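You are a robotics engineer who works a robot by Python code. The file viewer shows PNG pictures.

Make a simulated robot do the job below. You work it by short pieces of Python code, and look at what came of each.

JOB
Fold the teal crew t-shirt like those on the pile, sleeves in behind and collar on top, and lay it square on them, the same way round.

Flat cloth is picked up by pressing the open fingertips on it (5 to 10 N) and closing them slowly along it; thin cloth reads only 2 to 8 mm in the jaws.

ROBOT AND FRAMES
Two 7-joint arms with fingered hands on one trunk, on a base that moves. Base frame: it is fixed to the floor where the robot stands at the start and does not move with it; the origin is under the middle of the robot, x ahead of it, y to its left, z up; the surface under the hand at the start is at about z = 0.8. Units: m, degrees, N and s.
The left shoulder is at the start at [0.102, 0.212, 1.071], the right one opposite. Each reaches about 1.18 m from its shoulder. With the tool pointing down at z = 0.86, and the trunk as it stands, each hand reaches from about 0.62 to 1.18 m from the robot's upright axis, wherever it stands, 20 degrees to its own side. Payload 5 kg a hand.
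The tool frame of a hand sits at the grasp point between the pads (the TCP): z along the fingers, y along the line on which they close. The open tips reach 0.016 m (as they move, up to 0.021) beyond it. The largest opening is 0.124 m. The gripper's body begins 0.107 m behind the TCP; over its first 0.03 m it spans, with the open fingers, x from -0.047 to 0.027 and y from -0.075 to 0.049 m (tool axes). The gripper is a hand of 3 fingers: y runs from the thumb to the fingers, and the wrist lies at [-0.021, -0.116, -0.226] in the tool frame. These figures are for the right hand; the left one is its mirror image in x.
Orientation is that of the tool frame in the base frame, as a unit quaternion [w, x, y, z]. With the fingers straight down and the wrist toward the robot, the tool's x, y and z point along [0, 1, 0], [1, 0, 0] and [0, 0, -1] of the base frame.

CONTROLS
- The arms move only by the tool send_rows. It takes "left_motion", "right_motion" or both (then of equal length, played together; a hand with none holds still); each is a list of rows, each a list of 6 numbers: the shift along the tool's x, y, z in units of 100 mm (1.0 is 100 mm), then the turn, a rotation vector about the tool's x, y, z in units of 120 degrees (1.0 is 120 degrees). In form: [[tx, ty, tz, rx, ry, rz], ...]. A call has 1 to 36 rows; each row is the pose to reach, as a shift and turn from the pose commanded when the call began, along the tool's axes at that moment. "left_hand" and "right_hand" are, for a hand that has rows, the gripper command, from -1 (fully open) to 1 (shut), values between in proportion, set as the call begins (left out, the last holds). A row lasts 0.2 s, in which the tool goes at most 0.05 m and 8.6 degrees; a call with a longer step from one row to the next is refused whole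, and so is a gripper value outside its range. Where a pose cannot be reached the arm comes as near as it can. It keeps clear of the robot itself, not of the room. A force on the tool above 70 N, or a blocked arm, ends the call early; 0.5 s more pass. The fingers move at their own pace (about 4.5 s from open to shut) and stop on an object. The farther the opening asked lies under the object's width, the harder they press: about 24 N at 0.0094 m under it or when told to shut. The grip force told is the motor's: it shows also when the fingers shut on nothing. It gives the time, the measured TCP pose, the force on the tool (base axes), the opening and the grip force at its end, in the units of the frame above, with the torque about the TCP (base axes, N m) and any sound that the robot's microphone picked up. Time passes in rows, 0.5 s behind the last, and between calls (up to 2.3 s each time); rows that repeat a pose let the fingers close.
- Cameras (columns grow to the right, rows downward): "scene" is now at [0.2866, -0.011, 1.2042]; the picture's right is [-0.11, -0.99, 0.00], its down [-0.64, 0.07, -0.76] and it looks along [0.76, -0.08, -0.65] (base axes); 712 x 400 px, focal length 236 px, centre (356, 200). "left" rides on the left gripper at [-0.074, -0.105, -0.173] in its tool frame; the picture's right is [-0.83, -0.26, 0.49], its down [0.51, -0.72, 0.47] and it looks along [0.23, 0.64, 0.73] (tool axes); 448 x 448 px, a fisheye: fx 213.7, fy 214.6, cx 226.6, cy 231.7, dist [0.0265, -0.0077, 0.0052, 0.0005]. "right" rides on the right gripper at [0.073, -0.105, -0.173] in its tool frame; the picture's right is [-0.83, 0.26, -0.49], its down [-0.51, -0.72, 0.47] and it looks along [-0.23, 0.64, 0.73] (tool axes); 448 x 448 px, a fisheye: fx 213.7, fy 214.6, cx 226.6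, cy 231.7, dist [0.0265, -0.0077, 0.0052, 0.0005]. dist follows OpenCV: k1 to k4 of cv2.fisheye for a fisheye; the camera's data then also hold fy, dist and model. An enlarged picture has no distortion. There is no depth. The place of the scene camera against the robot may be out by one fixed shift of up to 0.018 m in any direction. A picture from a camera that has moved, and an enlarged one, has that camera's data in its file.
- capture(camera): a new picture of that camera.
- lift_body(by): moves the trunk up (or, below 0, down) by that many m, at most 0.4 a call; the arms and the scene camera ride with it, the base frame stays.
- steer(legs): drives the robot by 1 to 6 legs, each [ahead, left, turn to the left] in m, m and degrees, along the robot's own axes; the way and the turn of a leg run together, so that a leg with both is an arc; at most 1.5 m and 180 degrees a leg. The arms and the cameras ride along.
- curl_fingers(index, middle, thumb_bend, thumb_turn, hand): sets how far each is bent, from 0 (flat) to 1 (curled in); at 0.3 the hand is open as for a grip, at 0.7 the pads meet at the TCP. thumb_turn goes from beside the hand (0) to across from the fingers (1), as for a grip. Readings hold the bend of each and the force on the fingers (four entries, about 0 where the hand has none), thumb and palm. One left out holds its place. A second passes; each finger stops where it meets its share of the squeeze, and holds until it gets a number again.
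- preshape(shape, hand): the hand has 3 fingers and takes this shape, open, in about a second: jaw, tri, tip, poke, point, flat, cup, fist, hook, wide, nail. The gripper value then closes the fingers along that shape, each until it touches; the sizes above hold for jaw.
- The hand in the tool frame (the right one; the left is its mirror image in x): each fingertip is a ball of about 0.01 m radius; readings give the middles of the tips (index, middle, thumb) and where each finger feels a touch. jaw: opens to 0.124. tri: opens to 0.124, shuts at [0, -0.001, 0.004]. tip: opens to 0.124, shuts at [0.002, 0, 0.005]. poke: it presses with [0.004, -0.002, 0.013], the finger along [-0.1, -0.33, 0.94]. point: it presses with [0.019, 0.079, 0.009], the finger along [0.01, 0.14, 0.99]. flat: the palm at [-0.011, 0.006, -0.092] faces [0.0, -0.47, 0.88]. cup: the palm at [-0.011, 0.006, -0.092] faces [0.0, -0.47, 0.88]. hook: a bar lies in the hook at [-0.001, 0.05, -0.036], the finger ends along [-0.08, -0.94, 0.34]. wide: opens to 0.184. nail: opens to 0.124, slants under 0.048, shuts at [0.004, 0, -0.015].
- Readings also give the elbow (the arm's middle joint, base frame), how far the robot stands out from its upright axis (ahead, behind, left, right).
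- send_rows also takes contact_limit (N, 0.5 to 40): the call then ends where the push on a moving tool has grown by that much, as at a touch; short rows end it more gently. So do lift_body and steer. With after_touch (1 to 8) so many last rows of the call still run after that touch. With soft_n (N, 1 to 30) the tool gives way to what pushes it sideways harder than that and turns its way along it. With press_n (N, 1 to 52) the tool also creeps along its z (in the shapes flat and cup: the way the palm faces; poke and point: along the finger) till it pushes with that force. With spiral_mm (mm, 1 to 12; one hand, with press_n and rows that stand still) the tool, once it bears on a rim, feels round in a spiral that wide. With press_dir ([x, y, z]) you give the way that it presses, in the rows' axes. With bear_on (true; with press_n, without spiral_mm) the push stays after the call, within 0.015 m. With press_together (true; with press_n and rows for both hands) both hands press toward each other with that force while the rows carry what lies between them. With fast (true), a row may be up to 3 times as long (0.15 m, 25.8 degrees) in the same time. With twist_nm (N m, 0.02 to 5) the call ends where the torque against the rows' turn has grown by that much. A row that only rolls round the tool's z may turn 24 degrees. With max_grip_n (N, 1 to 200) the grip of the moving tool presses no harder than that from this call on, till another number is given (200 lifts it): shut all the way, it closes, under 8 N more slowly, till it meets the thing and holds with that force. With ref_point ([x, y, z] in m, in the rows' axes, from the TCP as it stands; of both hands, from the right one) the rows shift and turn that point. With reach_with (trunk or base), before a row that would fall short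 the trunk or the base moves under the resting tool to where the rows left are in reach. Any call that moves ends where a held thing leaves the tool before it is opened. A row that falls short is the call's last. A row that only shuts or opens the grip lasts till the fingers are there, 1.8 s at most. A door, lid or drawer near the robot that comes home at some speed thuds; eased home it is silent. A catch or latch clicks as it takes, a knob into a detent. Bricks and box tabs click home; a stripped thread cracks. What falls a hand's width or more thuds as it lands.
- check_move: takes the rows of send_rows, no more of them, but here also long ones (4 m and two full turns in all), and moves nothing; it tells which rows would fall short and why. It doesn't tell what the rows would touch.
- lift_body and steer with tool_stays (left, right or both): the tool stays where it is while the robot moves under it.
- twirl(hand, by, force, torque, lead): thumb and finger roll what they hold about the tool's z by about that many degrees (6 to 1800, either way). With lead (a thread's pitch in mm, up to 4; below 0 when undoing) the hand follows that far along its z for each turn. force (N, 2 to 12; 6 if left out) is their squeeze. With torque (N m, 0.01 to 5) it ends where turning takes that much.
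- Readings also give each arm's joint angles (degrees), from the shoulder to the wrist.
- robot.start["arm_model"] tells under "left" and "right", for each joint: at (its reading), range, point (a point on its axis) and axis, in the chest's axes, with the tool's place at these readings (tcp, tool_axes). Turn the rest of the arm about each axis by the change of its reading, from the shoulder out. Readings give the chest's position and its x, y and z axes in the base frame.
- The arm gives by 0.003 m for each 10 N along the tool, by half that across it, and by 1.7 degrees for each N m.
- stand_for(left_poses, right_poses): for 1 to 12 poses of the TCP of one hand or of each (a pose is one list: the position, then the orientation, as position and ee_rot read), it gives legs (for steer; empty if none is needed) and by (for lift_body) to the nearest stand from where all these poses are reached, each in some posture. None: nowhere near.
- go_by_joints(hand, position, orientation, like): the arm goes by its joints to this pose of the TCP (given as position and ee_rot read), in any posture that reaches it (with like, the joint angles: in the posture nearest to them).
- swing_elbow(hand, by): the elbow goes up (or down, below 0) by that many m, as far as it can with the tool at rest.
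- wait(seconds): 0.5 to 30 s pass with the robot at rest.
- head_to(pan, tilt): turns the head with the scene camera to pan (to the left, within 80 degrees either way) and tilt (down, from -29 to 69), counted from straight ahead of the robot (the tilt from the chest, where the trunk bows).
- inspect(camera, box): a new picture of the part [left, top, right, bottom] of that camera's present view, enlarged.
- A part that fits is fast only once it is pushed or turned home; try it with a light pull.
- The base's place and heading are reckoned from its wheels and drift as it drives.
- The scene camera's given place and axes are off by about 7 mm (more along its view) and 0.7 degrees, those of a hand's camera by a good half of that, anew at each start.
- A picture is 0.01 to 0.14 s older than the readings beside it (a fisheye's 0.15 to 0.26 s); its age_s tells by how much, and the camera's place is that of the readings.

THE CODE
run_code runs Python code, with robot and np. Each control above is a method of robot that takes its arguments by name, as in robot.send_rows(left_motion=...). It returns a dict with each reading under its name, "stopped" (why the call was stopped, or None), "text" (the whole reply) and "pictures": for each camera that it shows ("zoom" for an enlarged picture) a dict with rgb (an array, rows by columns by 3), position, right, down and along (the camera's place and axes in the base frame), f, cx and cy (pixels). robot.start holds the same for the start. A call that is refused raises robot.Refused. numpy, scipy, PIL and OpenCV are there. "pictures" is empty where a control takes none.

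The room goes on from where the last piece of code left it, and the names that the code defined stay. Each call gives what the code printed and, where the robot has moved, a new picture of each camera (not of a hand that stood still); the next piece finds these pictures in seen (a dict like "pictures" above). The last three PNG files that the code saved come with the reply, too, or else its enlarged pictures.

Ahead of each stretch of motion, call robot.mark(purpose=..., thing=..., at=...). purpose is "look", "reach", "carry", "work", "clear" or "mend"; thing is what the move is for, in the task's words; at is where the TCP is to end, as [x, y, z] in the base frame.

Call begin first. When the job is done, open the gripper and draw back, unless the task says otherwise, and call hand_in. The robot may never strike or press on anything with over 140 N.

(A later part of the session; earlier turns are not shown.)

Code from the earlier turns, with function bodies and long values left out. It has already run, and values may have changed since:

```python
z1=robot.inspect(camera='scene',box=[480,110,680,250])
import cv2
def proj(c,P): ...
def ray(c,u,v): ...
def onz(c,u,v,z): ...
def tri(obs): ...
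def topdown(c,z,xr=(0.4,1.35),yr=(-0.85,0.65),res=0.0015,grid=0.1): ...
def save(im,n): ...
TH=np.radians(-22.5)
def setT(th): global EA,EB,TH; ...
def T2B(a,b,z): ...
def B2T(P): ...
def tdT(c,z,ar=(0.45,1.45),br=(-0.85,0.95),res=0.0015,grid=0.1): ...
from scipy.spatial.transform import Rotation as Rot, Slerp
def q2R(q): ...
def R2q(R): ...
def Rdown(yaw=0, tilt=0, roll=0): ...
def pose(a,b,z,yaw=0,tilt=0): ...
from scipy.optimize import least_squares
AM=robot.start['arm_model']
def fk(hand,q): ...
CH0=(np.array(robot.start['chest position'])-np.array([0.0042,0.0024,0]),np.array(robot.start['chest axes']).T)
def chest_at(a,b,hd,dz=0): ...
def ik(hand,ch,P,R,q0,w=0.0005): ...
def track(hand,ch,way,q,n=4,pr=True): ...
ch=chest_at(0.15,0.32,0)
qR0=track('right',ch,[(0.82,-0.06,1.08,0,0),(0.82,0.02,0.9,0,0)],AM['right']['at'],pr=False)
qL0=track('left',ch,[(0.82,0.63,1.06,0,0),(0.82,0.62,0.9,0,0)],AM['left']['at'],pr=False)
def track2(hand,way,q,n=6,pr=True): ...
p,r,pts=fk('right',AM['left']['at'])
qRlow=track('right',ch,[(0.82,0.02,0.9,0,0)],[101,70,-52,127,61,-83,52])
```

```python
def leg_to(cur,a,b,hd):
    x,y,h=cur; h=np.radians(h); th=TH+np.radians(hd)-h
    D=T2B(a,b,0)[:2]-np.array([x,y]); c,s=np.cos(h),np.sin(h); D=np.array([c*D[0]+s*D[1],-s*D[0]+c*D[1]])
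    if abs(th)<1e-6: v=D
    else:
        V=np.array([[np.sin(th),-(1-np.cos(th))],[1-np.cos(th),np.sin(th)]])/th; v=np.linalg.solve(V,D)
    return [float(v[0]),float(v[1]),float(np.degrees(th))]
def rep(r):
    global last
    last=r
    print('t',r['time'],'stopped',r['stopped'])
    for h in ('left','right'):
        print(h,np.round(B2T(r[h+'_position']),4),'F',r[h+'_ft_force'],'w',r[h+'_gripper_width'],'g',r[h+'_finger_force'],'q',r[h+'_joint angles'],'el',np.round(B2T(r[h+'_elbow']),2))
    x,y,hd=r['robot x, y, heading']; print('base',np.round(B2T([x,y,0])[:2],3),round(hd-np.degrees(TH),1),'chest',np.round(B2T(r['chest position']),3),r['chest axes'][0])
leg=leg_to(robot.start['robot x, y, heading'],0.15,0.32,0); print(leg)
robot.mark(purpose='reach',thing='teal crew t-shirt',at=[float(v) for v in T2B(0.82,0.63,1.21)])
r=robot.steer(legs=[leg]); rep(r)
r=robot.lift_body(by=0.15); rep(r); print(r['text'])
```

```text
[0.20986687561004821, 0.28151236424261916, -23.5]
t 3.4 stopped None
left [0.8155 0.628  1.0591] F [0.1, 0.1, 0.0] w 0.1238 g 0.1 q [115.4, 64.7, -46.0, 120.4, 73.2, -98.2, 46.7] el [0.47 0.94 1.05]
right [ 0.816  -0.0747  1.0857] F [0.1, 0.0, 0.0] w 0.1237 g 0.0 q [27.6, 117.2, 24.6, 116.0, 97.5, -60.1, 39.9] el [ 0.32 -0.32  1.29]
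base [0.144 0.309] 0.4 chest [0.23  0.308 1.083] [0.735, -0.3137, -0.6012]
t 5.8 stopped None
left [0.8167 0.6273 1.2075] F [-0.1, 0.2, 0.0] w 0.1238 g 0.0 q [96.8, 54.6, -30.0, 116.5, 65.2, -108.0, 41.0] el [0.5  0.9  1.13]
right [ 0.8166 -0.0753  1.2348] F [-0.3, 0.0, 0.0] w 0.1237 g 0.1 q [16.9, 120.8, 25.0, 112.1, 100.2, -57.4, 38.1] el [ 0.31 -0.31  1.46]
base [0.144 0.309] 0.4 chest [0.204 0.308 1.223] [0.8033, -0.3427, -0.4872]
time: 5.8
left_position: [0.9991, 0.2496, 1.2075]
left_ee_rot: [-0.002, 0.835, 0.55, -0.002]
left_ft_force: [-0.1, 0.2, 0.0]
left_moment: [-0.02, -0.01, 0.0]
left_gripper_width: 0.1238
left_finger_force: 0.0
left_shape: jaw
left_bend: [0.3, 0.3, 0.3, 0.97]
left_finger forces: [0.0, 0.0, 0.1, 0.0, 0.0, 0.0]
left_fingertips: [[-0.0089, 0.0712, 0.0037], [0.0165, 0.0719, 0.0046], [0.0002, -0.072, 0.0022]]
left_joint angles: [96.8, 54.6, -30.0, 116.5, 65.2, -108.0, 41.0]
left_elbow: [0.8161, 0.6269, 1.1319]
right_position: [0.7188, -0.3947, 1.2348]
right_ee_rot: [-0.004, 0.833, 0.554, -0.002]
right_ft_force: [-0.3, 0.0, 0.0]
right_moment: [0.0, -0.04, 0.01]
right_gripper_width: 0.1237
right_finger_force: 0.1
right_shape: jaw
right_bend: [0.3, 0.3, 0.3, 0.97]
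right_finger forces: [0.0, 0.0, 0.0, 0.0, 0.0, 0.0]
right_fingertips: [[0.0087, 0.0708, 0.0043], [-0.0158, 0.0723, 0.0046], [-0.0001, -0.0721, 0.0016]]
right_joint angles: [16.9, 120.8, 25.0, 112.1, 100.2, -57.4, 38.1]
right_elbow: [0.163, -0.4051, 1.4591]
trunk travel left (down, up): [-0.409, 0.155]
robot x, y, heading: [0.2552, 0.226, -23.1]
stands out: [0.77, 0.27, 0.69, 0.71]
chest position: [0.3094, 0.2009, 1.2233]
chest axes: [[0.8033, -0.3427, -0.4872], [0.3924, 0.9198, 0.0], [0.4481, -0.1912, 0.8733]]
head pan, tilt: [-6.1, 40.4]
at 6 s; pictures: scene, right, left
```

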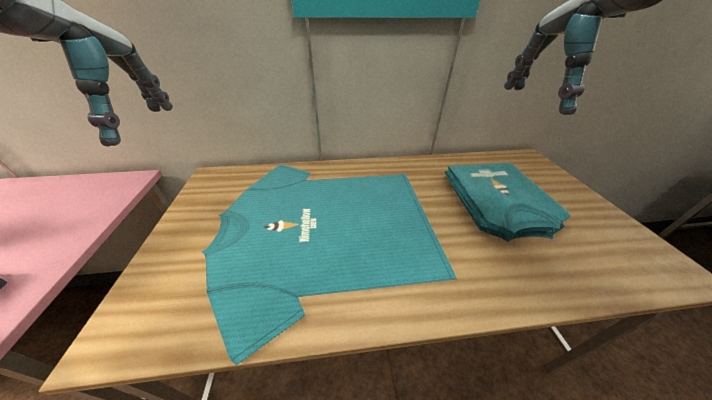

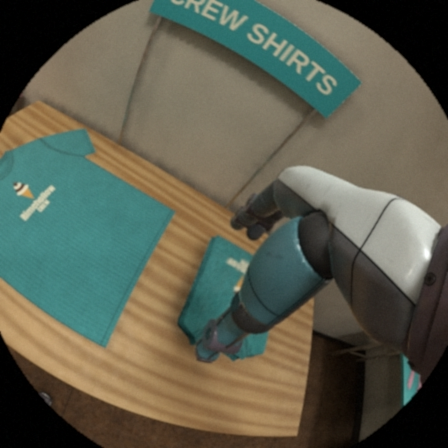

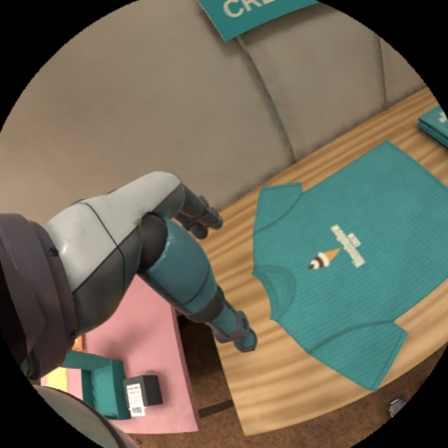

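```python
s1=dict(seen)
zs=robot.inspect(camera='scene',box=[190,155,470,375])['pictures']['zoom']
zp=robot.inspect(camera='scene',box=[435,155,585,245])['pictures']['zoom']
zpr=robot.inspect(camera='right',box=[160,225,310,375])['pictures']['zoom']
save(tdT(zs,0.803,ar=(0.5,1.4),br=(-0.1,0.8),res=0.001,grid=0.05),'a.png')
save(zp['rgb'],'b.png');save(zpr['rgb'],'c.png')
```

```text
at 6 s; pictures: a.png, b.png, c.png
```

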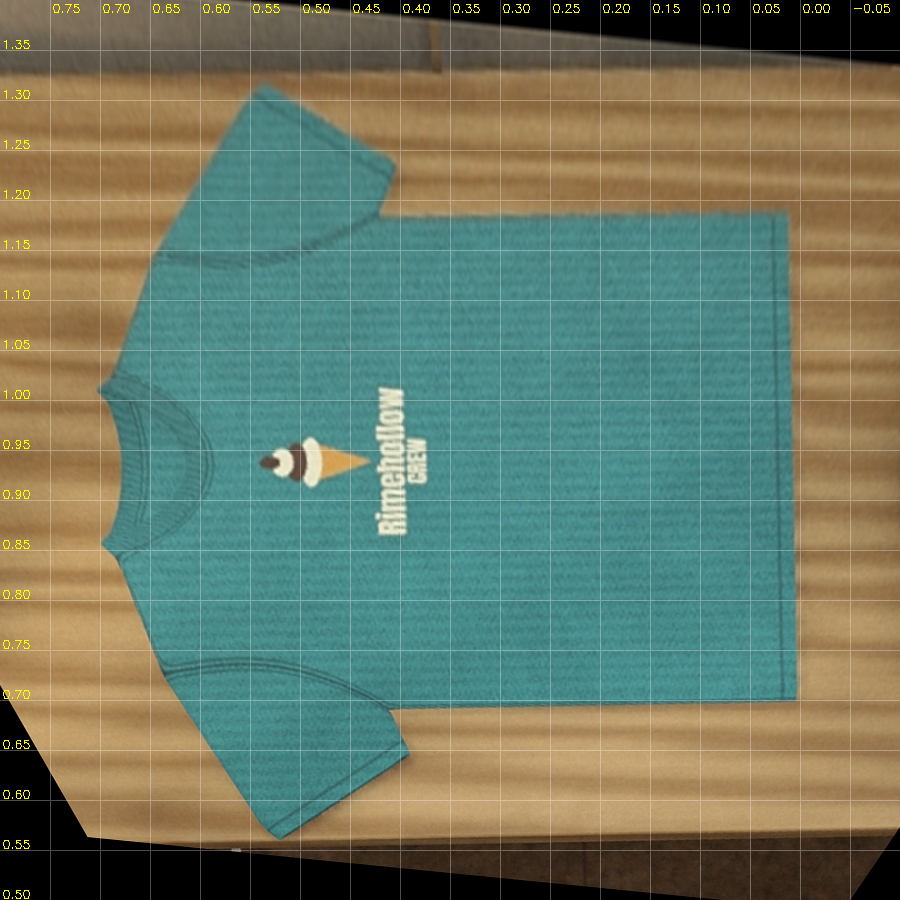

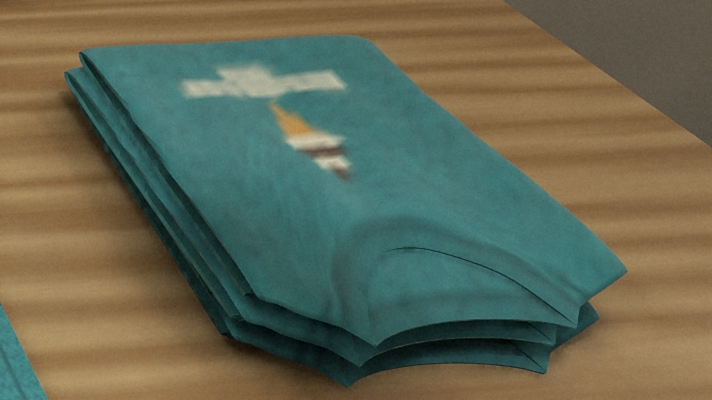

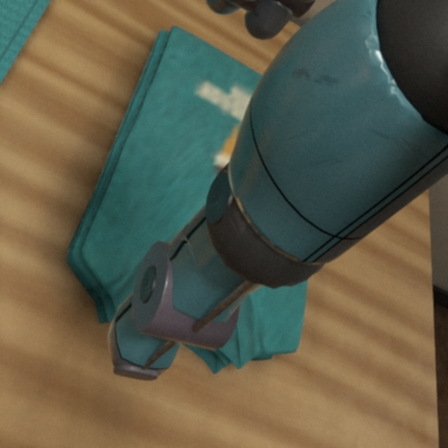

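```python
zl=robot.inspect(camera='left',box=[235,130,448,400])['pictures']['zoom']
zr=robot.inspect(camera='right',box=[0,120,200,360])['pictures']['zoom']
save(tdT(s1['left'],0.803,ar=(0.5,1.4),br=(-0.1,0.8),res=0.001,grid=0.05),'a.png')
save(tdT(s1['right'],0.803,ar=(0.5,1.4),br=(-0.6,0.8),res=0.001,grid=0.05),'b.png')
```

```text
at 6 s; pictures: a.png, b.png
```

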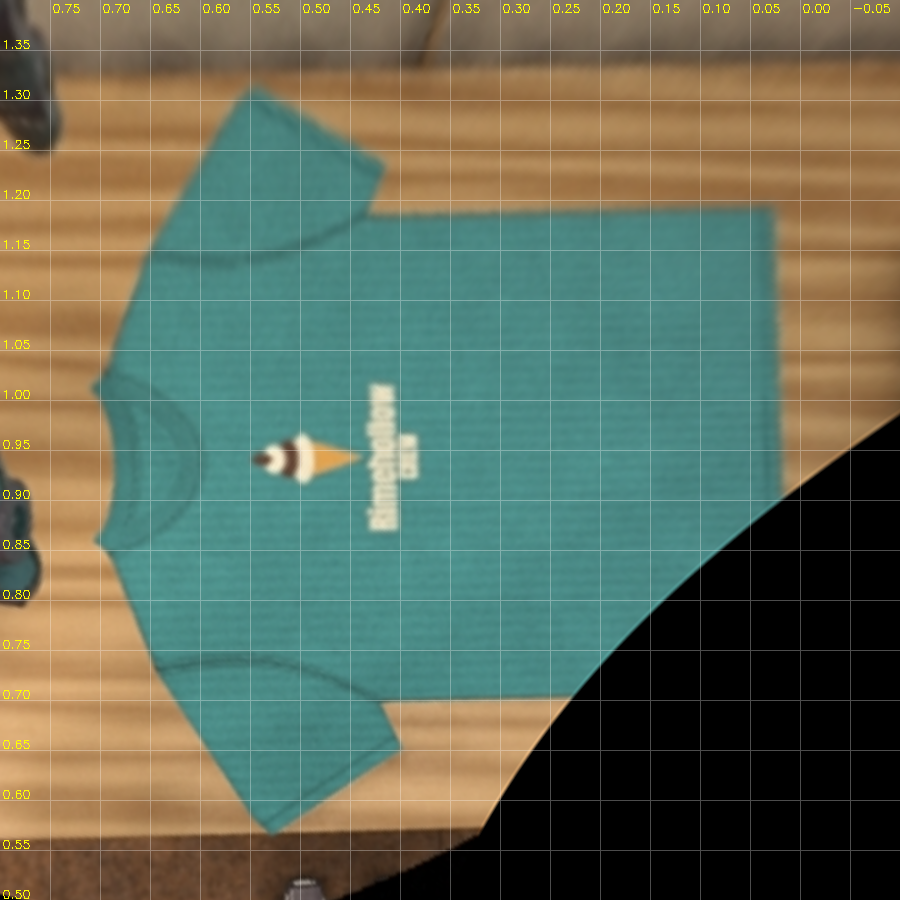

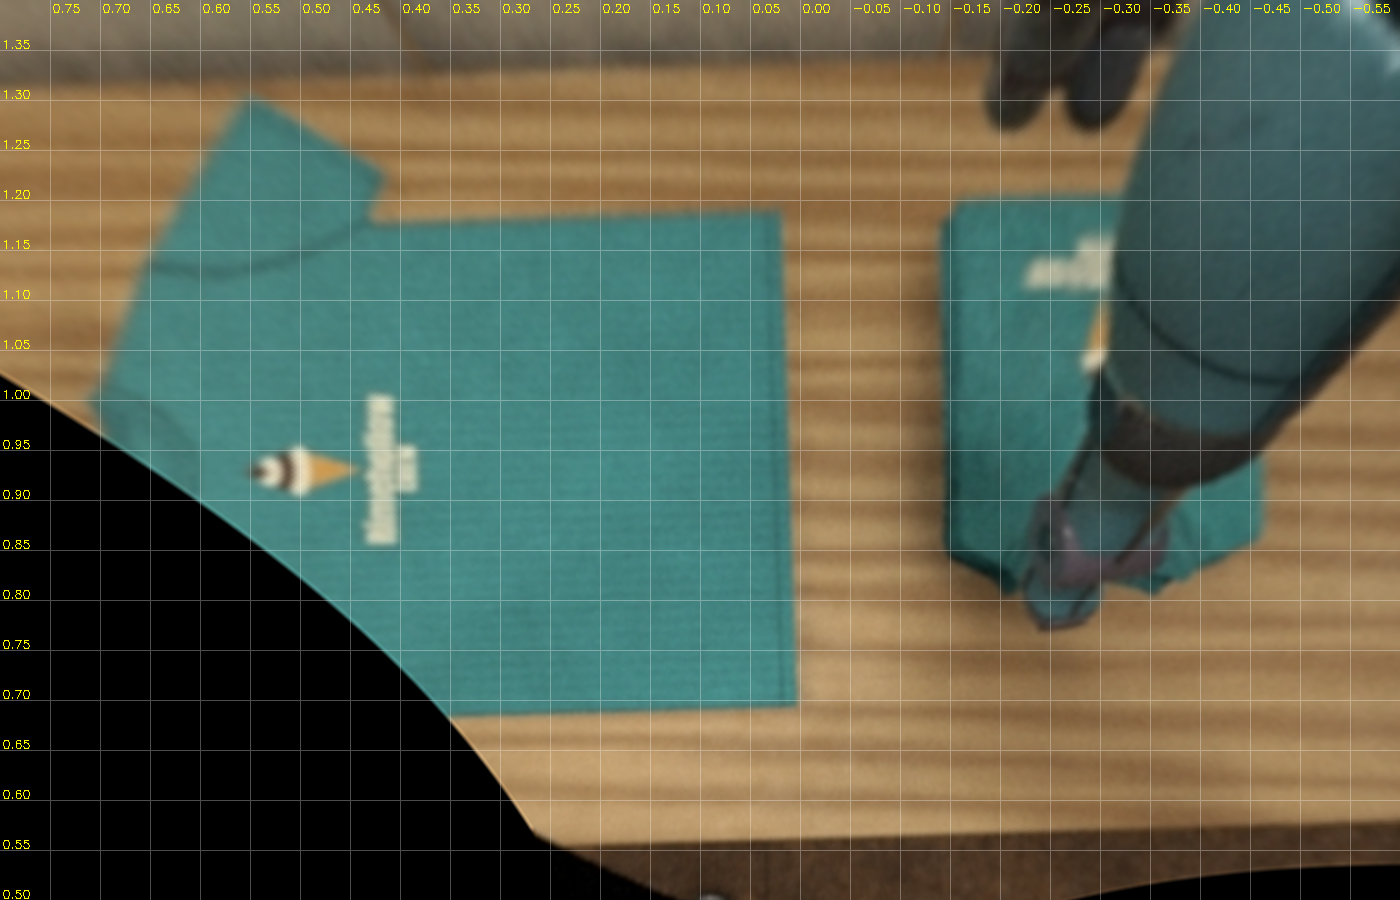

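```python
setT(np.radians(-22.5))
Z1=z1['pictures']['zoom']
for n,obs in dict(FL=[(zp,80,52),(zpr,174,27)],SR=[(zp,627,271),(zpr,298,351)],NR=[(zp,577,327),(zpr,240,368)],SL=[(zp,252,294),(zpr,80,262)],cone=[(zp,272,103),(Z1,280,127)]).items():
    P,e=tri(obs); print(n,np.round(B2T(P),3),e)
for z in (0.84,0.85):
    print(z)
    for n,(u,v) in dict(FL=(80,52),FR=(368,38),SL=(252,294),NL=(375,346),NR=(577,327),SR=(627,271),tl=(182,90),tr=(343,80),cone=(272,103)).items(): print(' ',n,np.round(B2T(onz(zp,u,v,z)),3))
save(tdT(zp,0.845,ar=(0.72,1.27),br=(-0.6,-0.05),res=0.0007,grid=0.05),'a.png')
save(tdT(zs,0.803,ar=(0.5,1.4),br=(-0.1,0.8),res=0.001,grid=0.05),'b.png')
```

```text
FL [ 1.16  -0.17   0.843] [array([-0.3, -0.2]), array([0.1, 0.2])]
SR [ 0.848 -0.449  0.837] [array([9.5, 1.2]), array([-2.7, -4.2])]
NR [ 0.81  -0.382  0.828] [array([7.8, 1.4]), array([-2.1, -3.7])]
SL [ 0.839 -0.159  0.854] [array([13. ,  4.6]), array([-3.1, -7.8])]
cone [ 1.077 -0.31   0.832] [array([-0.9,  0.8]), array([ 0.9, -0.5])]
0.84
  FL [ 1.165 -0.173  0.84 ]
  FR [ 1.157 -0.448  0.84 ]
  SL [ 0.856 -0.164  0.84 ]
  NL [ 0.802 -0.219  0.84 ]
  NR [ 0.802 -0.363  0.84 ]
  SR [ 0.847 -0.439  0.84 ]
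  tl [ 1.096 -0.236  0.84 ]
  tr [ 1.094 -0.384  0.84 ]
  cone [ 1.069 -0.303  0.84 ]
0.85
  FL [ 1.15  -0.164  0.85 ]
  FR [ 1.142 -0.434  0.85 ]
  SL [ 0.847 -0.156  0.85 ]
  NL [ 0.794 -0.209  0.85 ]
  NR [ 0.794 -0.35   0.85 ]
  SR [ 0.838 -0.425  0.85 ]
  tl [ 1.082 -0.226  0.85 ]
  tr [ 1.081 -0.371  0.85 ]
  cone [ 1.056 -0.291  0.85 ]
at 6 s; pictures: a.png, b.png
```

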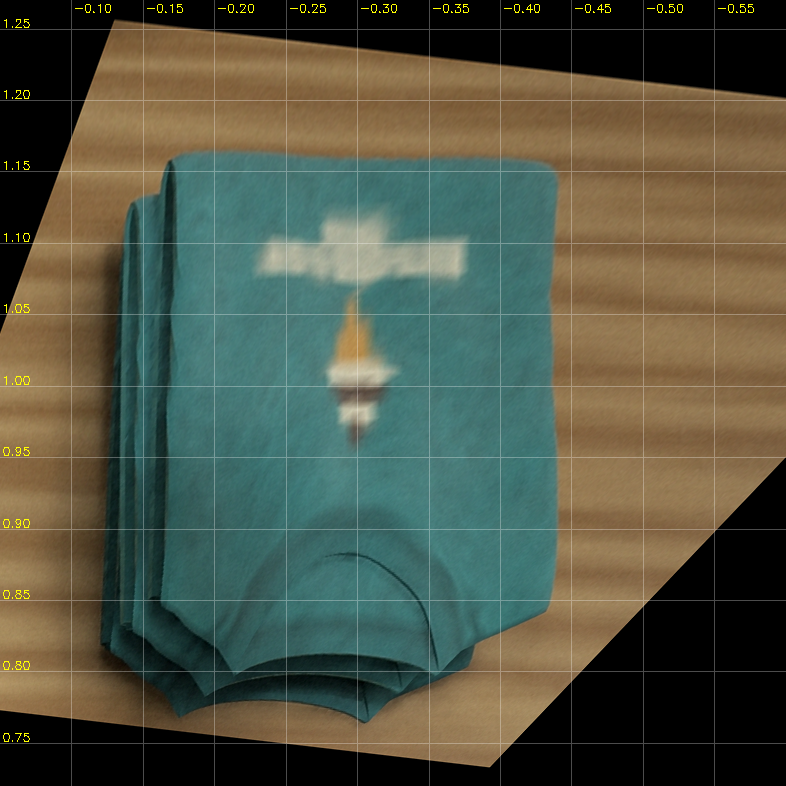

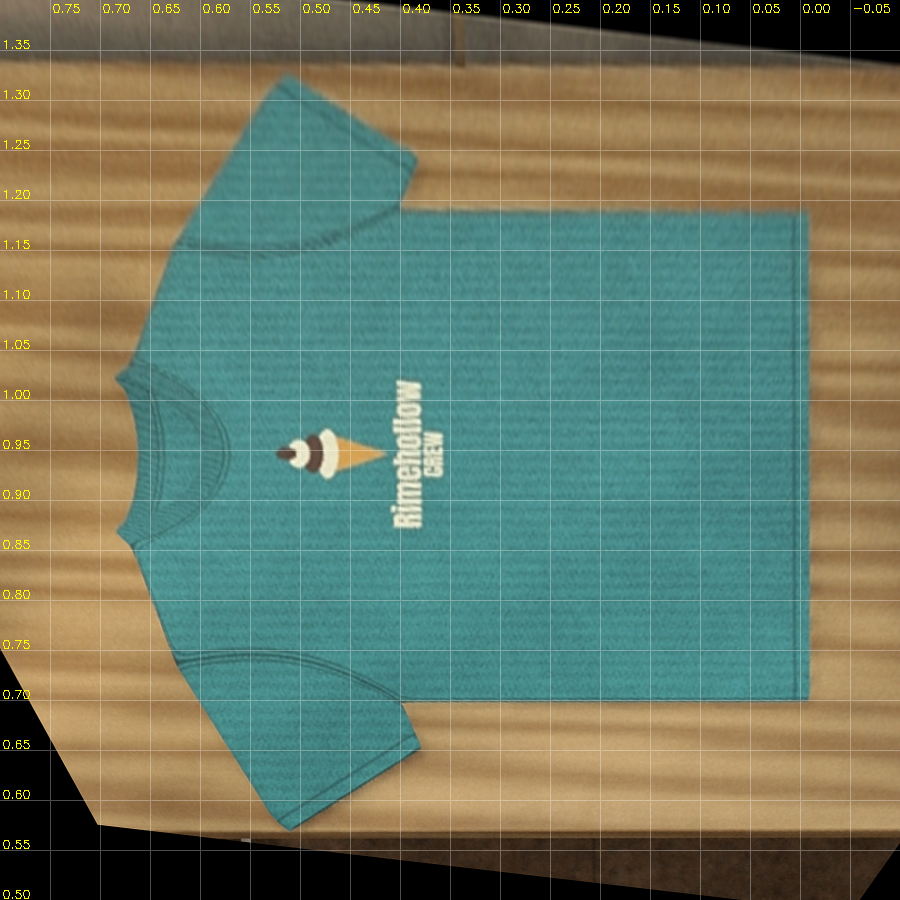

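```python
def setchest(r):
    global CH0
    x,y,h=r['robot x, y, heading']; Rz=Rot.from_euler('z',np.radians(h)).as_matrix()
    CH0=(Rz.T@(np.array(r['chest position'])-[x,y,0]),Rz.T@np.array(r['chest axes']).T)
setchest(last); rep(last)
S0=(0.149,0.306,-0.6,0)
def side(b): return [(0.805,b,0.9,0,0)+S0,(0.805,b,0.815,0,0)+S0,(1.02,b,1.07,0,0)+S0,(0.77,b,0.82,0,15)+S0,(1.06,b,0.815,0,0)+S0,(0.82,b,1.07,0,0)+S0,(1.06,b,0.82,0,-15)+S0]
st=(0.1,0.55,-25,0); st2=(0.2,-0.2,0,0)
tailR=[(0.82,0.32,0.81,-90,0)+st,(0.82,0.32,1.22,-90,0)+st,(0.9,-0.2,1.22,0,0)+st2,(1.14,-0.41,0.86,0,0)+st2]
tailL=[(1.04,0.32,0.81,-90,0)+st,(1.04,0.32,1.22,-90,0)+st,(0.9,0.02,1.22,0,0)+st2,(1.14,-0.19,0.86,0,0)+st2]
_=track2('left',side(0.625)+tailL,last['left_joint angles'])
print();_=track2('right',side(0.03)+tailR,last['right_joint angles'])
print();_=track2('right',side(0.03)+tailR,last['left_joint angles'])
```

```text
t 5.8 stopped None
left [0.8275 0.6129 1.2075] F [-0.1, 0.2, 0.0] w 0.1238 g 0.0 q [96.8, 54.6, -30.0, 116.5, 65.2, -108.0, 41.0] el [0.51 0.89 1.13]
right [ 0.8151 -0.0896  1.2348] F [-0.3, 0.0, 0.0] w 0.1237 g 0.1 q [16.9, 120.8, 25.0, 112.1, 100.2, -57.4, 38.1] el [ 0.31 -0.31  1.46]
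base [0.149 0.306] -0.6 chest [0.209 0.304 1.223] [0.8033, -0.3427, -0.4872]
left [0.8, 0.62, 0.9, 0.0, 0.0, 0.15, 0.31, -0.6, 0.0] [ 63  68 -38 125  47 -75  49] err 0.000 0.0 elbow [0.37 0.95 1.06]
left [0.8, 0.62, 0.82, 0.0, 0.0, 0.15, 0.31, -0.6, 0.0] [ 57  66 -41 122  39 -68  51] err 0.000 0.0 elbow [0.36 0.94 1.03]
left [1.02, 0.62, 1.07, 0.0, 0.0, 0.15, 0.31, -0.6, 0.0] [ 94  45 -41  92  51 -88  29] err 0.000 0.0 elbow [0.56 0.84 1.09]
left [0.77, 0.62, 0.82, 0.0, 15.0, 0.15, 0.31, -0.6, 0.0] [ 44  74 -38 132  15 -56  68] err 0.000 0.0 elbow [0.3  0.97 1.07]
left [1.06, 0.62, 0.82, 0.0, 0.0, 0.15, 0.31, -0.6, 0.0] [ 80  42 -47  81  43 -65  29] err 0.000 0.0 elbow [0.54 0.81 1.  ]
left [0.82, 0.62, 1.07, 0.0, 0.0, 0.15, 0.31, -0.6, 0.0] [ 83  65 -35 123  61 -91  45] err 0.000 0.0 elbow [0.43 0.94 1.1 ]
left [1.06, 0.62, 0.82, 0.0, -15.0, 0.15, 0.31, -0.6, 0.0] [ 88  37 -49  68  51 -78  21] err 0.000 0.0 elbow [0.58 0.77 1.02]
left [1.04, 0.32, 0.81, -90.0, 0.0, 0.1, 0.55, -25.0, 0.0] [ 91  24 -46  49  80 -72 -55] err 0.000 0.0 elbow [0.7  0.69 1.02]
left [1.04, 0.32, 1.22, -90.0, 0.0, 0.1, 0.55, -25.0, 0.0] [119  22 -44  45  82 -95 -43] err 0.000 0.0 elbow [0.73 0.65 1.24]
left [0.9, 0.02, 1.22, 0.0, 0.0, 0.2, -0.2, 0.0, 0.0] [ 106   46  -41  115   63 -109   49] err 0.000 0.0 elbow [0.62 0.34 1.16]
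left [1.14, -0.19, 0.86, 0.0, 0.0, 0.2, -0.2, 0.0, 0.0] [ 93  18 -62  74  33 -75  48] err 0.000 0.0 elbow [0.7  0.13 1.02]

right [0.8, 0.03, 0.9, 0.0, 0.0, 0.15, 0.31, -0.6, 0.0] [-20 129  26 126  45 -43  94] err 0.000 0.0 elbow [ 0.48 -0.27  1.4 ]
right [0.8, 0.03, 0.82, 0.0, 0.0, 0.15, 0.31, -0.6, 0.0] [-33 129  29 123  33 -44 101] err 0.000 0.0 elbow [ 0.51 -0.27  1.33]
right [1.02, 0.03, 1.07, 0.0, 0.0, 0.15, 0.31, -0.6, 0.0] [-19 143  36  92  93 -38  51] err 0.000 0.0 elbow [ 0.54 -0.18  1.45]
right [0.77, 0.03, 0.82, 0.0, 15.0, 0.15, 0.31, -0.6, 0.0] [-44 117  37 133   6 -57 108] err 0.000 0.0 elbow [ 0.45 -0.33  1.25]
right [1.06, 0.03, 0.82, 0.0, 0.0, 0.15, 0.31, -0.6, 0.0] [-46 146  40  81  69 -28  68] err 0.000 0.0 elbow [ 0.62 -0.16  1.29]
right [0.82, 0.03, 1.07, 0.0, 0.0, 0.15, 0.31, -0.6, 0.0] [ -8 123  37 124  74 -53  68] err 0.000 0.0 elbow [ 0.41 -0.3   1.42]
right [1.06, 0.03, 0.82, 0.0, -15.0, 0.15, 0.31, -0.6, 0.0] [-54 146  57  69  93 -47  37] err 0.000 0.0 elbow [ 0.63 -0.16  1.24]
right [0.82, 0.32, 0.81, -90.0, 0.0, 0.1, 0.55, -25.0, 0.0] [-65 146  77 110  56 -73 144] err 0.103 32.6 elbow [ 0.35 -0.07  1.18]
right [0.82, 0.32, 1.22, -90.0, 0.0, 0.1, 0.55, -25.0, 0.0] [-39 146  90 109  83 -90 134] err 0.094 33.6 elbow [ 0.33 -0.05  1.37]
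right [0.9, -0.2, 1.22, 0.0, 0.0, 0.2, -0.2, 0.0, 0.0] [-36 146  90 111  78 -86  77] err 0.004 1.3 elbow [ 0.66 -0.65  1.39]
right [1.14, -0.41, 0.86, 0.0, 0.0, 0.2, -0.2, 0.0, 0.0] [-63 142  77  79  61 -50  55] err 0.000 0.0 elbow [ 0.67 -0.68  1.19]

right [0.8, 0.03, 0.9, 0.0, 0.0, 0.15, 0.31, -0.6, 0.0] [ 66  59 -39 126  42 -82  51] err 0.000 0.0 elbow [ 0.4  -0.31  1.02]
right [0.8, 0.03, 0.82, 0.0, 0.0, 0.15, 0.31, -0.6, 0.0] [ 60  58 -42 123  35 -74  52] err 0.000 0.0 elbow [ 0.38 -0.31  0.99]
right [1.02, 0.03, 1.07, 0.0, 0.0, 0.15, 0.31, -0.6, 0.0] [ 95  40 -42  92  48 -90  32] err 0.000 0.0 elbow [ 0.58 -0.2   1.08]
right [0.77, 0.03, 0.82, 0.0, 15.0, 0.15, 0.31, -0.6, 0.0] [ 47  65 -40 133  14 -64  64] err 0.000 0.0 elbow [ 0.32 -0.33  1.01]
right [1.06, 0.03, 0.82, 0.0, 0.0, 0.15, 0.31, -0.6, 0.0] [ 80  37 -47  81  39 -68  31] err 0.000 0.0 elbow [ 0.55 -0.18  0.98]
right [0.82, 0.03, 1.07, 0.0, 0.0, 0.15, 0.31, -0.6, 0.0] [ 84  56 -35 124  56 -97  47] err 0.000 0.0 elbow [ 0.47 -0.29  1.07]
right [1.06, 0.03, 0.82, 0.0, -15.0, 0.15, 0.31, -0.6, 0.0] [ 88  32 -49  69  48 -80  24] err 0.000 0.0 elbow [ 0.59 -0.14  1.01]
right [0.82, 0.32, 0.81, -90.0, 0.0, 0.1, 0.55, -25.0, 0.0] [ 103    6  -90   81   49 -114  136] err 0.000 0.0 elbow [0.49 0.12 1.08]
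right [0.82, 0.32, 1.22, -90.0, 0.0, 0.1, 0.55, -25.0, 0.0] [ 148    4 -101   77   92 -114  129] err 0.000 0.0 elbow [0.46 0.15 1.44]
right [0.9, -0.2, 1.22, 0.0, 0.0, 0.2, -0.2, 0.0, 0.0] [147  33 -94 110  80 -84  78] err 0.000 0.0 elbow [ 0.65 -0.64  1.41]
right [1.14, -0.41, 0.86, 0.0, 0.0, 0.2, -0.2, 0.0, 0.0] [ 120   38 -107   79   63  -48   56] err 0.000 0.0 elbow [ 0.68 -0.68  1.21]
at 6 s; pictures: none, as the robot has not moved
```

```python
ch=chest_at(*S0)
qg,ep,er,el=ik('right',ch,T2B(0.805,0.03,0.93),Rdown(0),[70,62,-38,126,46,-82,50]); print(qg,ep,er)
q0=np.array(last['right_joint angles'])
for s in np.linspace(0,1,11):
    p,R_,pts=fk('right',q0+(qg-q0)*s)
    print(round(s,1),np.round(B2T(ch[0]+ch[1]@p),2),'el',np.round(B2T(ch[0]+ch[1]@pts[3]),2),'z',np.round(B2T(ch[1]@R_[:,2]),2))
```

```text
[ 69.8261177   59.99676242 -39.68302221 126.96731211  45.43032975
 -83.89000594  50.74251372] 1.644919650906289e-08 9.918380665100347e-06
0.0 [ 0.81 -0.09  1.23] el [ 0.31 -0.31  1.46] z [-0.01  0.   -1.  ]
0.1 [ 0.8  -0.15  1.2 ] el [ 0.28 -0.34  1.42] z [-0.02  0.   -1.  ]
0.2 [ 0.78 -0.18  1.16] el [ 0.26 -0.36  1.37] z [-0.03  0.01 -1.  ]
0.3 [ 0.77 -0.21  1.12] el [ 0.25 -0.37  1.32] z [-0.04  0.02 -1.  ]
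0.4 [ 0.76 -0.21  1.08] el [ 0.25 -0.38  1.27] z [-0.06  0.03 -1.  ]
0.5 [ 0.76 -0.2   1.03] el [ 0.25 -0.39  1.22] z [-0.07  0.04 -1.  ]
0.6 [ 0.76 -0.17  1.  ] el [ 0.27 -0.38  1.17] z [-0.08  0.05 -1.  ]
0.7 [ 0.77 -0.14  0.97] el [ 0.3  -0.37  1.13] z [-0.08  0.05 -1.  ]
0.8 [ 0.78 -0.09  0.94] el [ 0.33 -0.36  1.09] z [-0.07  0.04 -1.  ]
0.9 [ 0.79 -0.03  0.93] el [ 0.37 -0.34  1.06] z [-0.04  0.02 -1.  ]
1.0 [0.8  0.03 0.93] el [ 0.41 -0.31  1.03] z [ 0.  0. -1.]
at 6 s; pictures: none, as the robot has not moved
```

```python
from scipy.interpolate import PchipInterpolator, CubicSpline
CMD={}
def sync(r,hands=('left','right')):
    for h in hands: CMD[h]=(np.array(r[h+'_position']),q2R(r[h+'_ee_rot']))
def cur(h):
    P,R=CMD[h]; R0=Rdown(0); 
    # yaw,tilt,roll back from R
    M=Rot.from_matrix(R0.T@R).as_euler('ZXY',degrees=True)
    return np.r_[B2T(P),-M[0],-M[1],M[2]]
def W6(w): 
    w=list(w); return np.array(w+[0]*(6-len(w)),float)
def path(h,way,n,ease=True,smooth=True):
    W=np.array([cur(h)]+[W6(w) for w in way])
    d=np.maximum(np.linalg.norm(np.diff(W[:,:3],axis=0),axis=1),1e-4)
    d=np.maximum(d,np.linalg.norm(np.diff(W[:,3:],axis=0),axis=1)*0.002)
    s=np.r_[0,np.cumsum(d)]/d.sum()
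    t=np.arange(1,n+1)/n
    if ease: t=0.35*t+0.65*(0.5-0.5*np.cos(np.pi*t))
    if smooth and len(W)>2: return PchipInterpolator(s,W)(t)
    return np.stack([np.interp(t,s,W[:,k]) for k in range(6)],1)
def rows_of(h,W):
    P0,R0=CMD[h]; out=[]
    for w in W:
        w=W6(w);P=T2B(*w[:3]);R=Rdown(*w[3:6])
        out.append([float(v) for v in np.r_[R0.T@(P-P0)/0.1,Rot.from_matrix(R0.T@R).as_rotvec()/np.radians(120)]])
    return out
def go(L=None,R=None,check=False,**kw):
    a={}
    if L is not None: a['left_motion']=rows_of('left',L)
    if R is not None: a['right_motion']=rows_of('right',R)
    if check:
        r=robot.check_move(**a); print(r['text']); return r
    r=robot.send_rows(**a,**kw)
    for h,W in (('left',L),('right',R)):
        if W is not None:
            w=W6(W[-1]); CMD[h]=(T2B(*w[:3]),Rdown(*w[3:6]))
            if r['stopped'] or 'press_n' in kw or np.linalg.norm(CMD[h][0]-r[h+'_position'])>0.004:
                print('resync',h,np.round(np.array(r[h+'_position'])-CMD[h][0],4)); sync(r,(h,))
    rep(r); return r
def mark(p,th,a,b,z): robot.mark(purpose=p,thing=th,at=[float(v) for v in T2B(a,b,z)])
def gv(w): return float(1-2*w/0.124)
sync(last); print(cur('left'),cur('right'))
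mark('reach','teal crew t-shirt, near side at shoulder and hem',0.805,0.03,0.85)
ps=pose(0.805,0.03,0.93)
r=robot.go_by_joints(hand='right',position=ps[:3],orientation=ps[3:],like=[float(v) for v in qg]); rep(r); sync(r)
r=go(L=path('left',[(0.805,0.625,0.85)],12),R=path('right',[(0.805,0.03,0.85)],12),left_hand=gv(0.05),right_hand=gv(0.05))
print(r['text'])
```

```text
[ 0.82753026  0.61293935  1.2075     -0.75577626 -0.31750502 -0.06533565] [ 0.81512976 -0.0895824   1.2348     -0.24666237 -0.50837379  0.0629759 ]
t 9.9 stopped None
left [0.8264 0.613  1.2093] F [-0.1, 0.1, 0.0] w 0.1238 g 0.0 q [96.9, 54.5, -29.9, 116.5, 65.1, -108.1, 40.9] el [0.51 0.89 1.13]
right [0.8046 0.0303 0.9304] F [0.1, -0.1, 0.0] w 0.1237 g 0.0 q [68.6, 59.1, -38.1, 127.0, 44.8, -84.7, 49.9] el [ 0.41 -0.31  1.03]
base [0.149 0.306] -0.6 chest [0.208 0.304 1.223] [0.8036, -0.3429, -0.4865]
t 12.8 stopped None
left [0.8044 0.6265 0.8498] F [0.1, 0.1, 0.2] w 0.05 g 0.0 q [58.8, 66.3, -38.7, 123.6, 41.5, -71.2, 49.9] el [0.36 0.94 1.04]
right [0.805  0.0297 0.8498] F [0.3, 0.1, -0.2] w 0.0499 g 0.0 q [61.7, 58.6, -40.6, 124.3, 38.2, -77.6, 50.6] el [ 0.39 -0.31  1.  ]
base [0.149 0.306] -0.6 chest [0.208 0.304 1.224] [0.8039, -0.343, -0.4859]
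time: 12.8
left_position: [0.9829, 0.271, 0.8498]
left_ee_rot: [-0.003, 0.831, 0.557, 0.002]
left_ft_force: [0.1, 0.1, 0.2]
left_moment: [0.0, 0.03, -0.01]
left_gripper_width: 0.05
left_finger_force: 0.0
left_shape: jaw
left_bend: [0.54, 0.54, 0.54, 1.0]
left_finger forces: [0.1, 0.0, 0.1, 0.0, 0.0, 0.0]
left_fingertips: [[-0.0082, 0.0349, 0.0047], [0.0155, 0.0348, 0.0041], [0.0002, -0.036, 0.0048]]
left_joint angles: [58.8, 66.3, -38.7, 123.6, 41.5, -71.2, 49.9]
left_elbow: [0.6959, 0.732, 1.0429]
right_position: [0.7551, -0.2806, 0.8498]
right_ee_rot: [-0.003, 0.831, 0.556, -0.001]
right_ft_force: [0.3, 0.1, -0.2]
right_moment: [0.0, 0.04, 0.0]
right_gripper_width: 0.0499
right_finger_force: 0.0
right_shape: jaw
right_bend: [0.54, 0.54, 0.54, 1.0]
right_finger forces: [0.0, 0.1, 0.0, 0.0, 0.0, 0.1]
right_fingertips: [[0.0081, 0.0353, 0.0052], [-0.0152, 0.0352, 0.004], [0.0001, -0.036, 0.0041]]
right_joint angles: [61.7, 58.6, -40.6, 124.3, 38.2, -77.6, 50.6]
right_elbow: [0.2412, -0.431, 1.0021]
left joints allow a turn about the tool's z of: [220.0, -110.0]
right joints allow a turn about the tool's z of: [50.0, -230.0]
trunk travel left (down, up): [-0.409, 0.155]
robot x, y, heading: [0.2551, 0.226, -23.1]
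stands out: [0.74, 0.27, 0.74, 0.7]
chest position: [0.3084, 0.2014, 1.2238]
chest axes: [[0.8039, -0.343, -0.4859], [0.3925, 0.9198, -0.0001], [0.447, -0.1907, 0.874]]
head pan, tilt: [-6.1, 40.4]
at 13 s; pictures: scene, right, left
```

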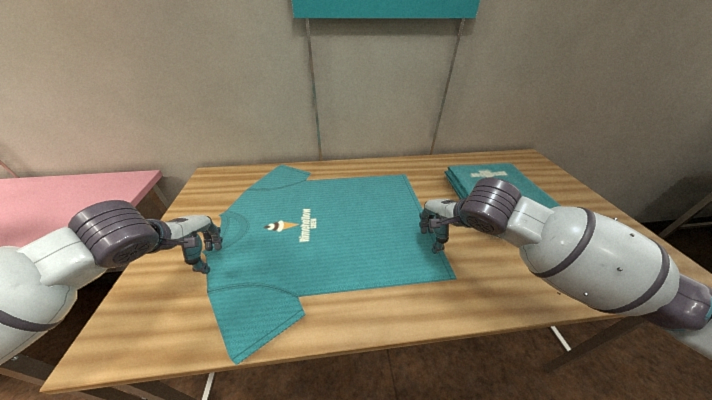

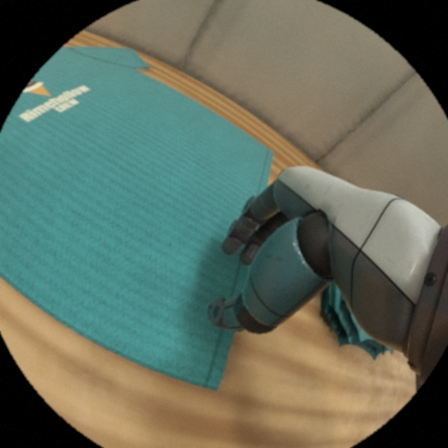

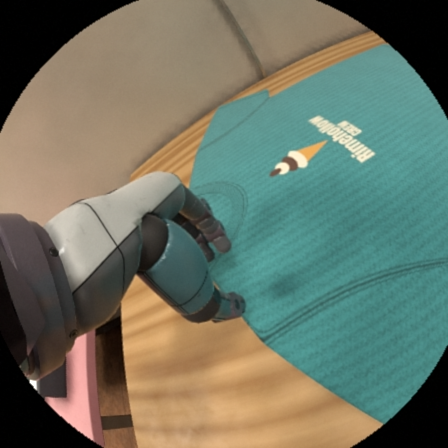

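```python
def tipsW(r,h): return np.array(r[h+'_position'])+np.array(r[h+'_fingertips'])@q2R(r[h+'_ee_rot']).T
def tdtips(c,z,ar,br,pts,res=0.0006):
    im=tdT(c,z,ar=ar,br=br,res=res,grid=0.05)
    for p in pts:
        t=B2T(p); cv2.circle(im,(int((br[1]-t[1])/res),int((ar[1]-t[0])/res)),int(0.01/res),(255,0,0),1)
    return im
a=tdtips(seen['left'],0.803,(0.65,1.05),(0.42,0.78),tipsW(last,'left'))
b=tdtips(seen['right'],0.803,(0.65,1.05),(-0.12,0.24),tipsW(last,'right'))
save(np.hstack([a,b[:a.shape[0]]]),'a.png')
```

```text
at 13 s; pictures: a.png
```

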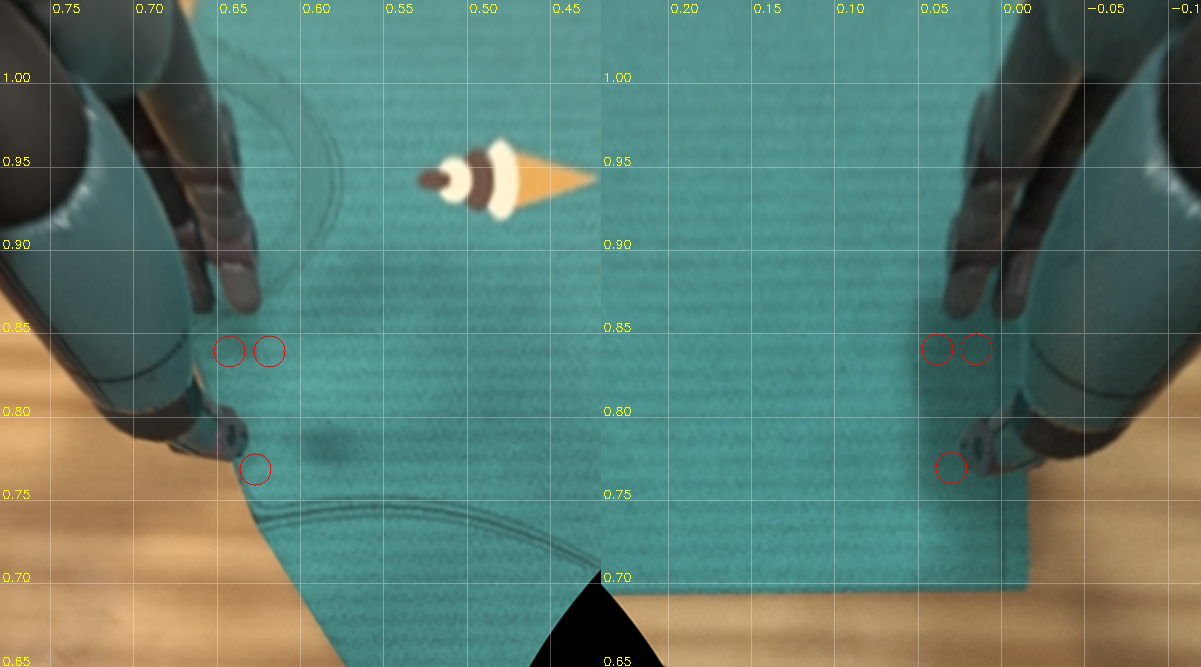

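```python
mark('reach','teal crew t-shirt, near side at shoulder and hem',0.802,0.016,0.818)
r=go(L=path('left',[(0.802,0.622,0.827)],3),R=path('right',[(0.802,0.016,0.827)],3))
Z=[[0.0]*6]
r=robot.send_rows(left_motion=Z*5,right_motion=Z*5,press_n=7); rep(r); print(r['left_finger forces'],r['right_finger forces']); print(r['text'][-600:])
```

```text
t 13.8 stopped None
left [0.8013 0.6242 0.8271] F [0.1, 0.0, 0.3] w 0.05 g 0.1 q [56.9, 65.8, -39.3, 123.1, 39.2, -69.6, 50.7] el [0.36 0.94 1.03]
right [0.802  0.0155 0.8257] F [0.2, 0.2, -0.1] w 0.0499 g 0.1 q [58.9, 60.1, -40.5, 123.2, 37.2, -73.9, 50.3] el [ 0.37 -0.31  1.  ]
base [0.149 0.306] -0.6 chest [0.208 0.304 1.224] [0.8038, -0.343, -0.4861]
t 15.2 stopped None
left [0.8013 0.6243 0.8148] F [0.0, 0.0, 4.3] w 0.05 g 0.1 q [55.9, 65.3, -39.6, 122.4, 37.9, -68.6, 50.8] el [0.36 0.94 1.03]
right [0.8022 0.0159 0.8176] F [1.4, -0.3, 7.0] w 0.05 g 0.1 q [58.2, 59.8, -40.7, 122.8, 36.1, -73.2, 50.4] el [ 0.37 -0.31  1.  ]
base [0.149 0.306] -0.6 chest [0.207 0.304 1.224] [0.8042, -0.3431, -0.4854]
[0.1, 0.0, 0.0, 0.1, 0.1, 0.1] [0.0, 0.0, 0.0, 0.0, 0.0, 0.0]
: [[0.0081, 0.0353, 0.0052], [-0.0152, 0.0352, 0.004], [0.0006, -0.0351, 0.0041]]
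right_joint angles: [58.2, 59.8, -40.7, 122.8, 36.1, -73.2, 50.4]
right_elbow: [0.223, -0.4291, 0.999]
left joints allow a turn about the tool's z of: [220.0, -60.0]
right joints allow a turn about the tool's z of: [110.0, -220.0]
trunk travel left (down, up): [-0.409, 0.155]
robot x, y, heading: [0.2551, 0.226, -23.1]
stands out: [0.74, 0.27, 0.73, 0.71]
chest position: [0.3077, 0.2016, 1.2238]
chest axes: [[0.8042, -0.3431, -0.4854], [0.3924, 0.9198, 0.0], [0.4465, -0.1905, 0.8743]]
head pan, tilt: [-6.1, 40.4]
at 15 s; pictures: scene, right, left
```

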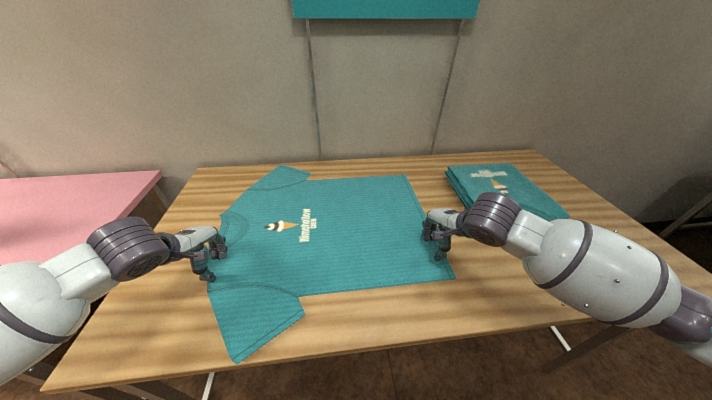

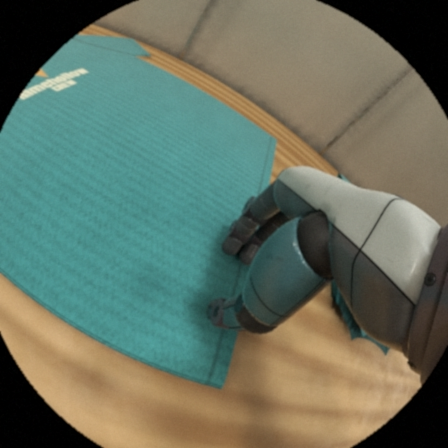

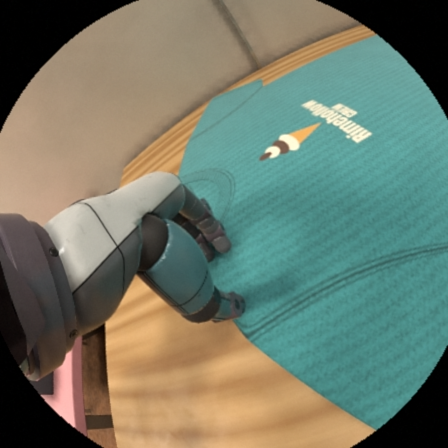

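```python
mark('work','pinch the t-shirt at the near fold line',0.802,0.016,0.817)
r=robot.send_rows(left_motion=Z*3,right_motion=Z*3,press_n=8); rep(r)
r=robot.send_rows(left_motion=Z*11,right_motion=Z*11,press_n=8,left_hand=1,right_hand=1); rep(r); print(r['left_finger forces'],r['right_finger forces'],r['left_fingertips'],r['right_fingertips'])
zl=robot.inspect(camera='left',box=[170,200,310,340])
zr=robot.inspect(camera='right',box=[140,200,280,340])
```

```text
t 16.3 stopped None
left [0.8013 0.6242 0.8146] F [0.2, -0.4, 7.7] w 0.0495 g 0.1 q [55.9, 65.2, -39.6, 122.4, 37.9, -68.6, 50.9] el [0.36 0.94 1.03]
right [0.8026 0.0159 0.8177] F [1.6, 0.4, 8.5] w 0.0497 g 0.0 q [58.2, 59.7, -40.7, 122.8, 35.9, -73.1, 50.4] el [ 0.37 -0.31  1.  ]
base [0.149 0.306] -0.6 chest [0.207 0.304 1.224] [0.8043, -0.3432, -0.4851]
t 21.1 stopped None
left [0.8012 0.624  0.815 ] F [1.1, -0.9, 6.8] w 0.0 g 23.9 q [55.9, 65.2, -39.6, 122.4, 38.0, -68.7, 50.7] el [0.36 0.94 1.03]
right [0.8018 0.0161 0.8172] F [0.4, 0.3, 8.2] w 0.0 g 24.1 q [58.1, 59.7, -40.6, 122.8, 36.2, -73.1, 50.4] el [ 0.37 -0.31  1.  ]
base [0.149 0.306] -0.6 chest [0.207 0.304 1.224] [0.8043, -0.3433, -0.4851]
[0.0, 0.0, 0.0, 0.1, 0.0, 0.1] [0.0, 0.0, 0.0, 0.0, 0.0, 0.0] [[-0.0102, 0.0038, 0.0044], [0.0155, 0.0046, 0.0047], [0.0006, -0.0161, 0.0037]] [[0.0123, 0.0023, 0.0046], [-0.0146, 0.0028, 0.0034], [-0.0002, -0.0122, 0.0034]]
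at 21 s; pictures: scene, right, left, 027_zoom.png, 028_zoom.png
```

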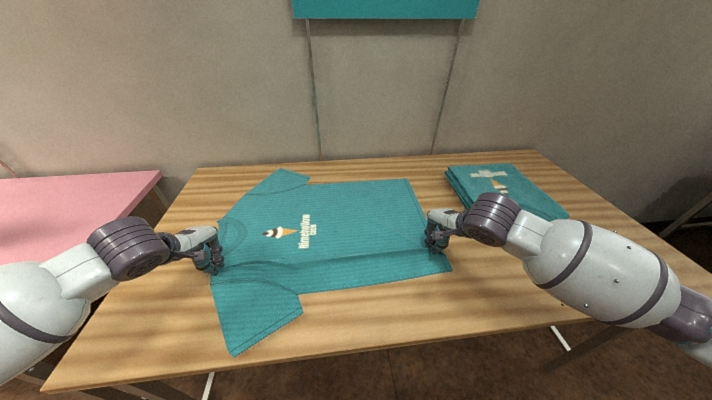

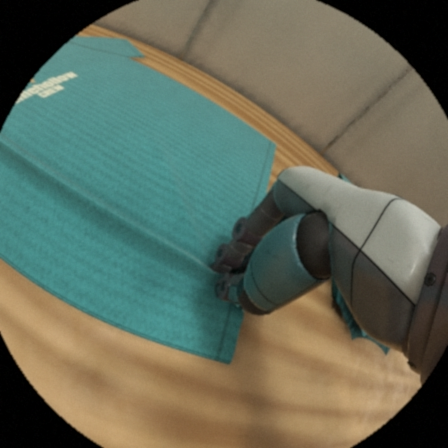

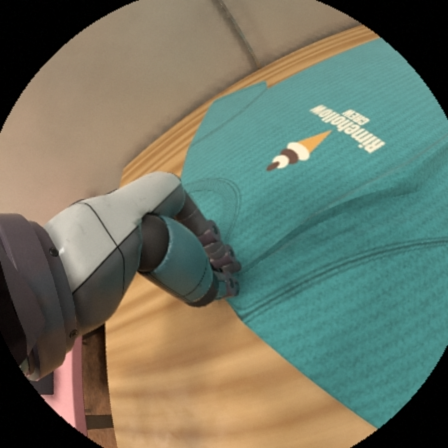

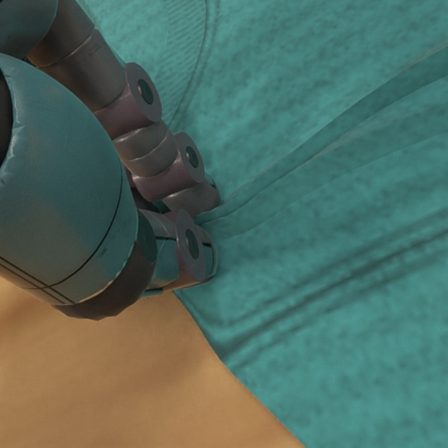

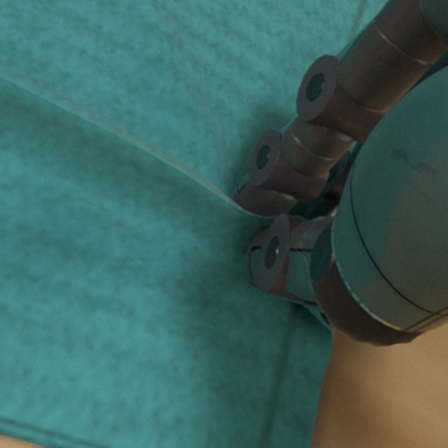

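```python
sync(last)
mark('work','fold the near side and sleeve in behind',0.99,0.016,1.045)
r=go(L=path('left',[(0.81,0.623,0.84),(0.885,0.624,0.93)],7),R=path('right',[(0.81,0.016,0.84),(0.885,0.014,0.93)],7))
zs=robot.inspect(camera='scene',box=[180,150,480,330])
```

```text
resync right [ 0.0002 -0.0001 -0.0046]
t 23.0 stopped None
left [0.8855 0.6237 0.9264] F [-0.3, -0.9, 0.0] w 0.0 g 23.9 q [70.7, 58.2, -37.0, 114.3, 47.4, -78.9, 41.0] el [0.43 0.91 1.03]
right [0.8852 0.014  0.9254] F [0.3, 0.9, -0.2] w 0.0 g 24.3 q [72.8, 53.5, -39.0, 114.6, 44.7, -82.3, 42.3] el [ 0.45 -0.28  1.01]
base [0.149 0.306] -0.6 chest [0.208 0.304 1.224] [0.8037, -0.343, -0.4862]
at 24 s; pictures: scene, right, left, 031_zoom.png
```

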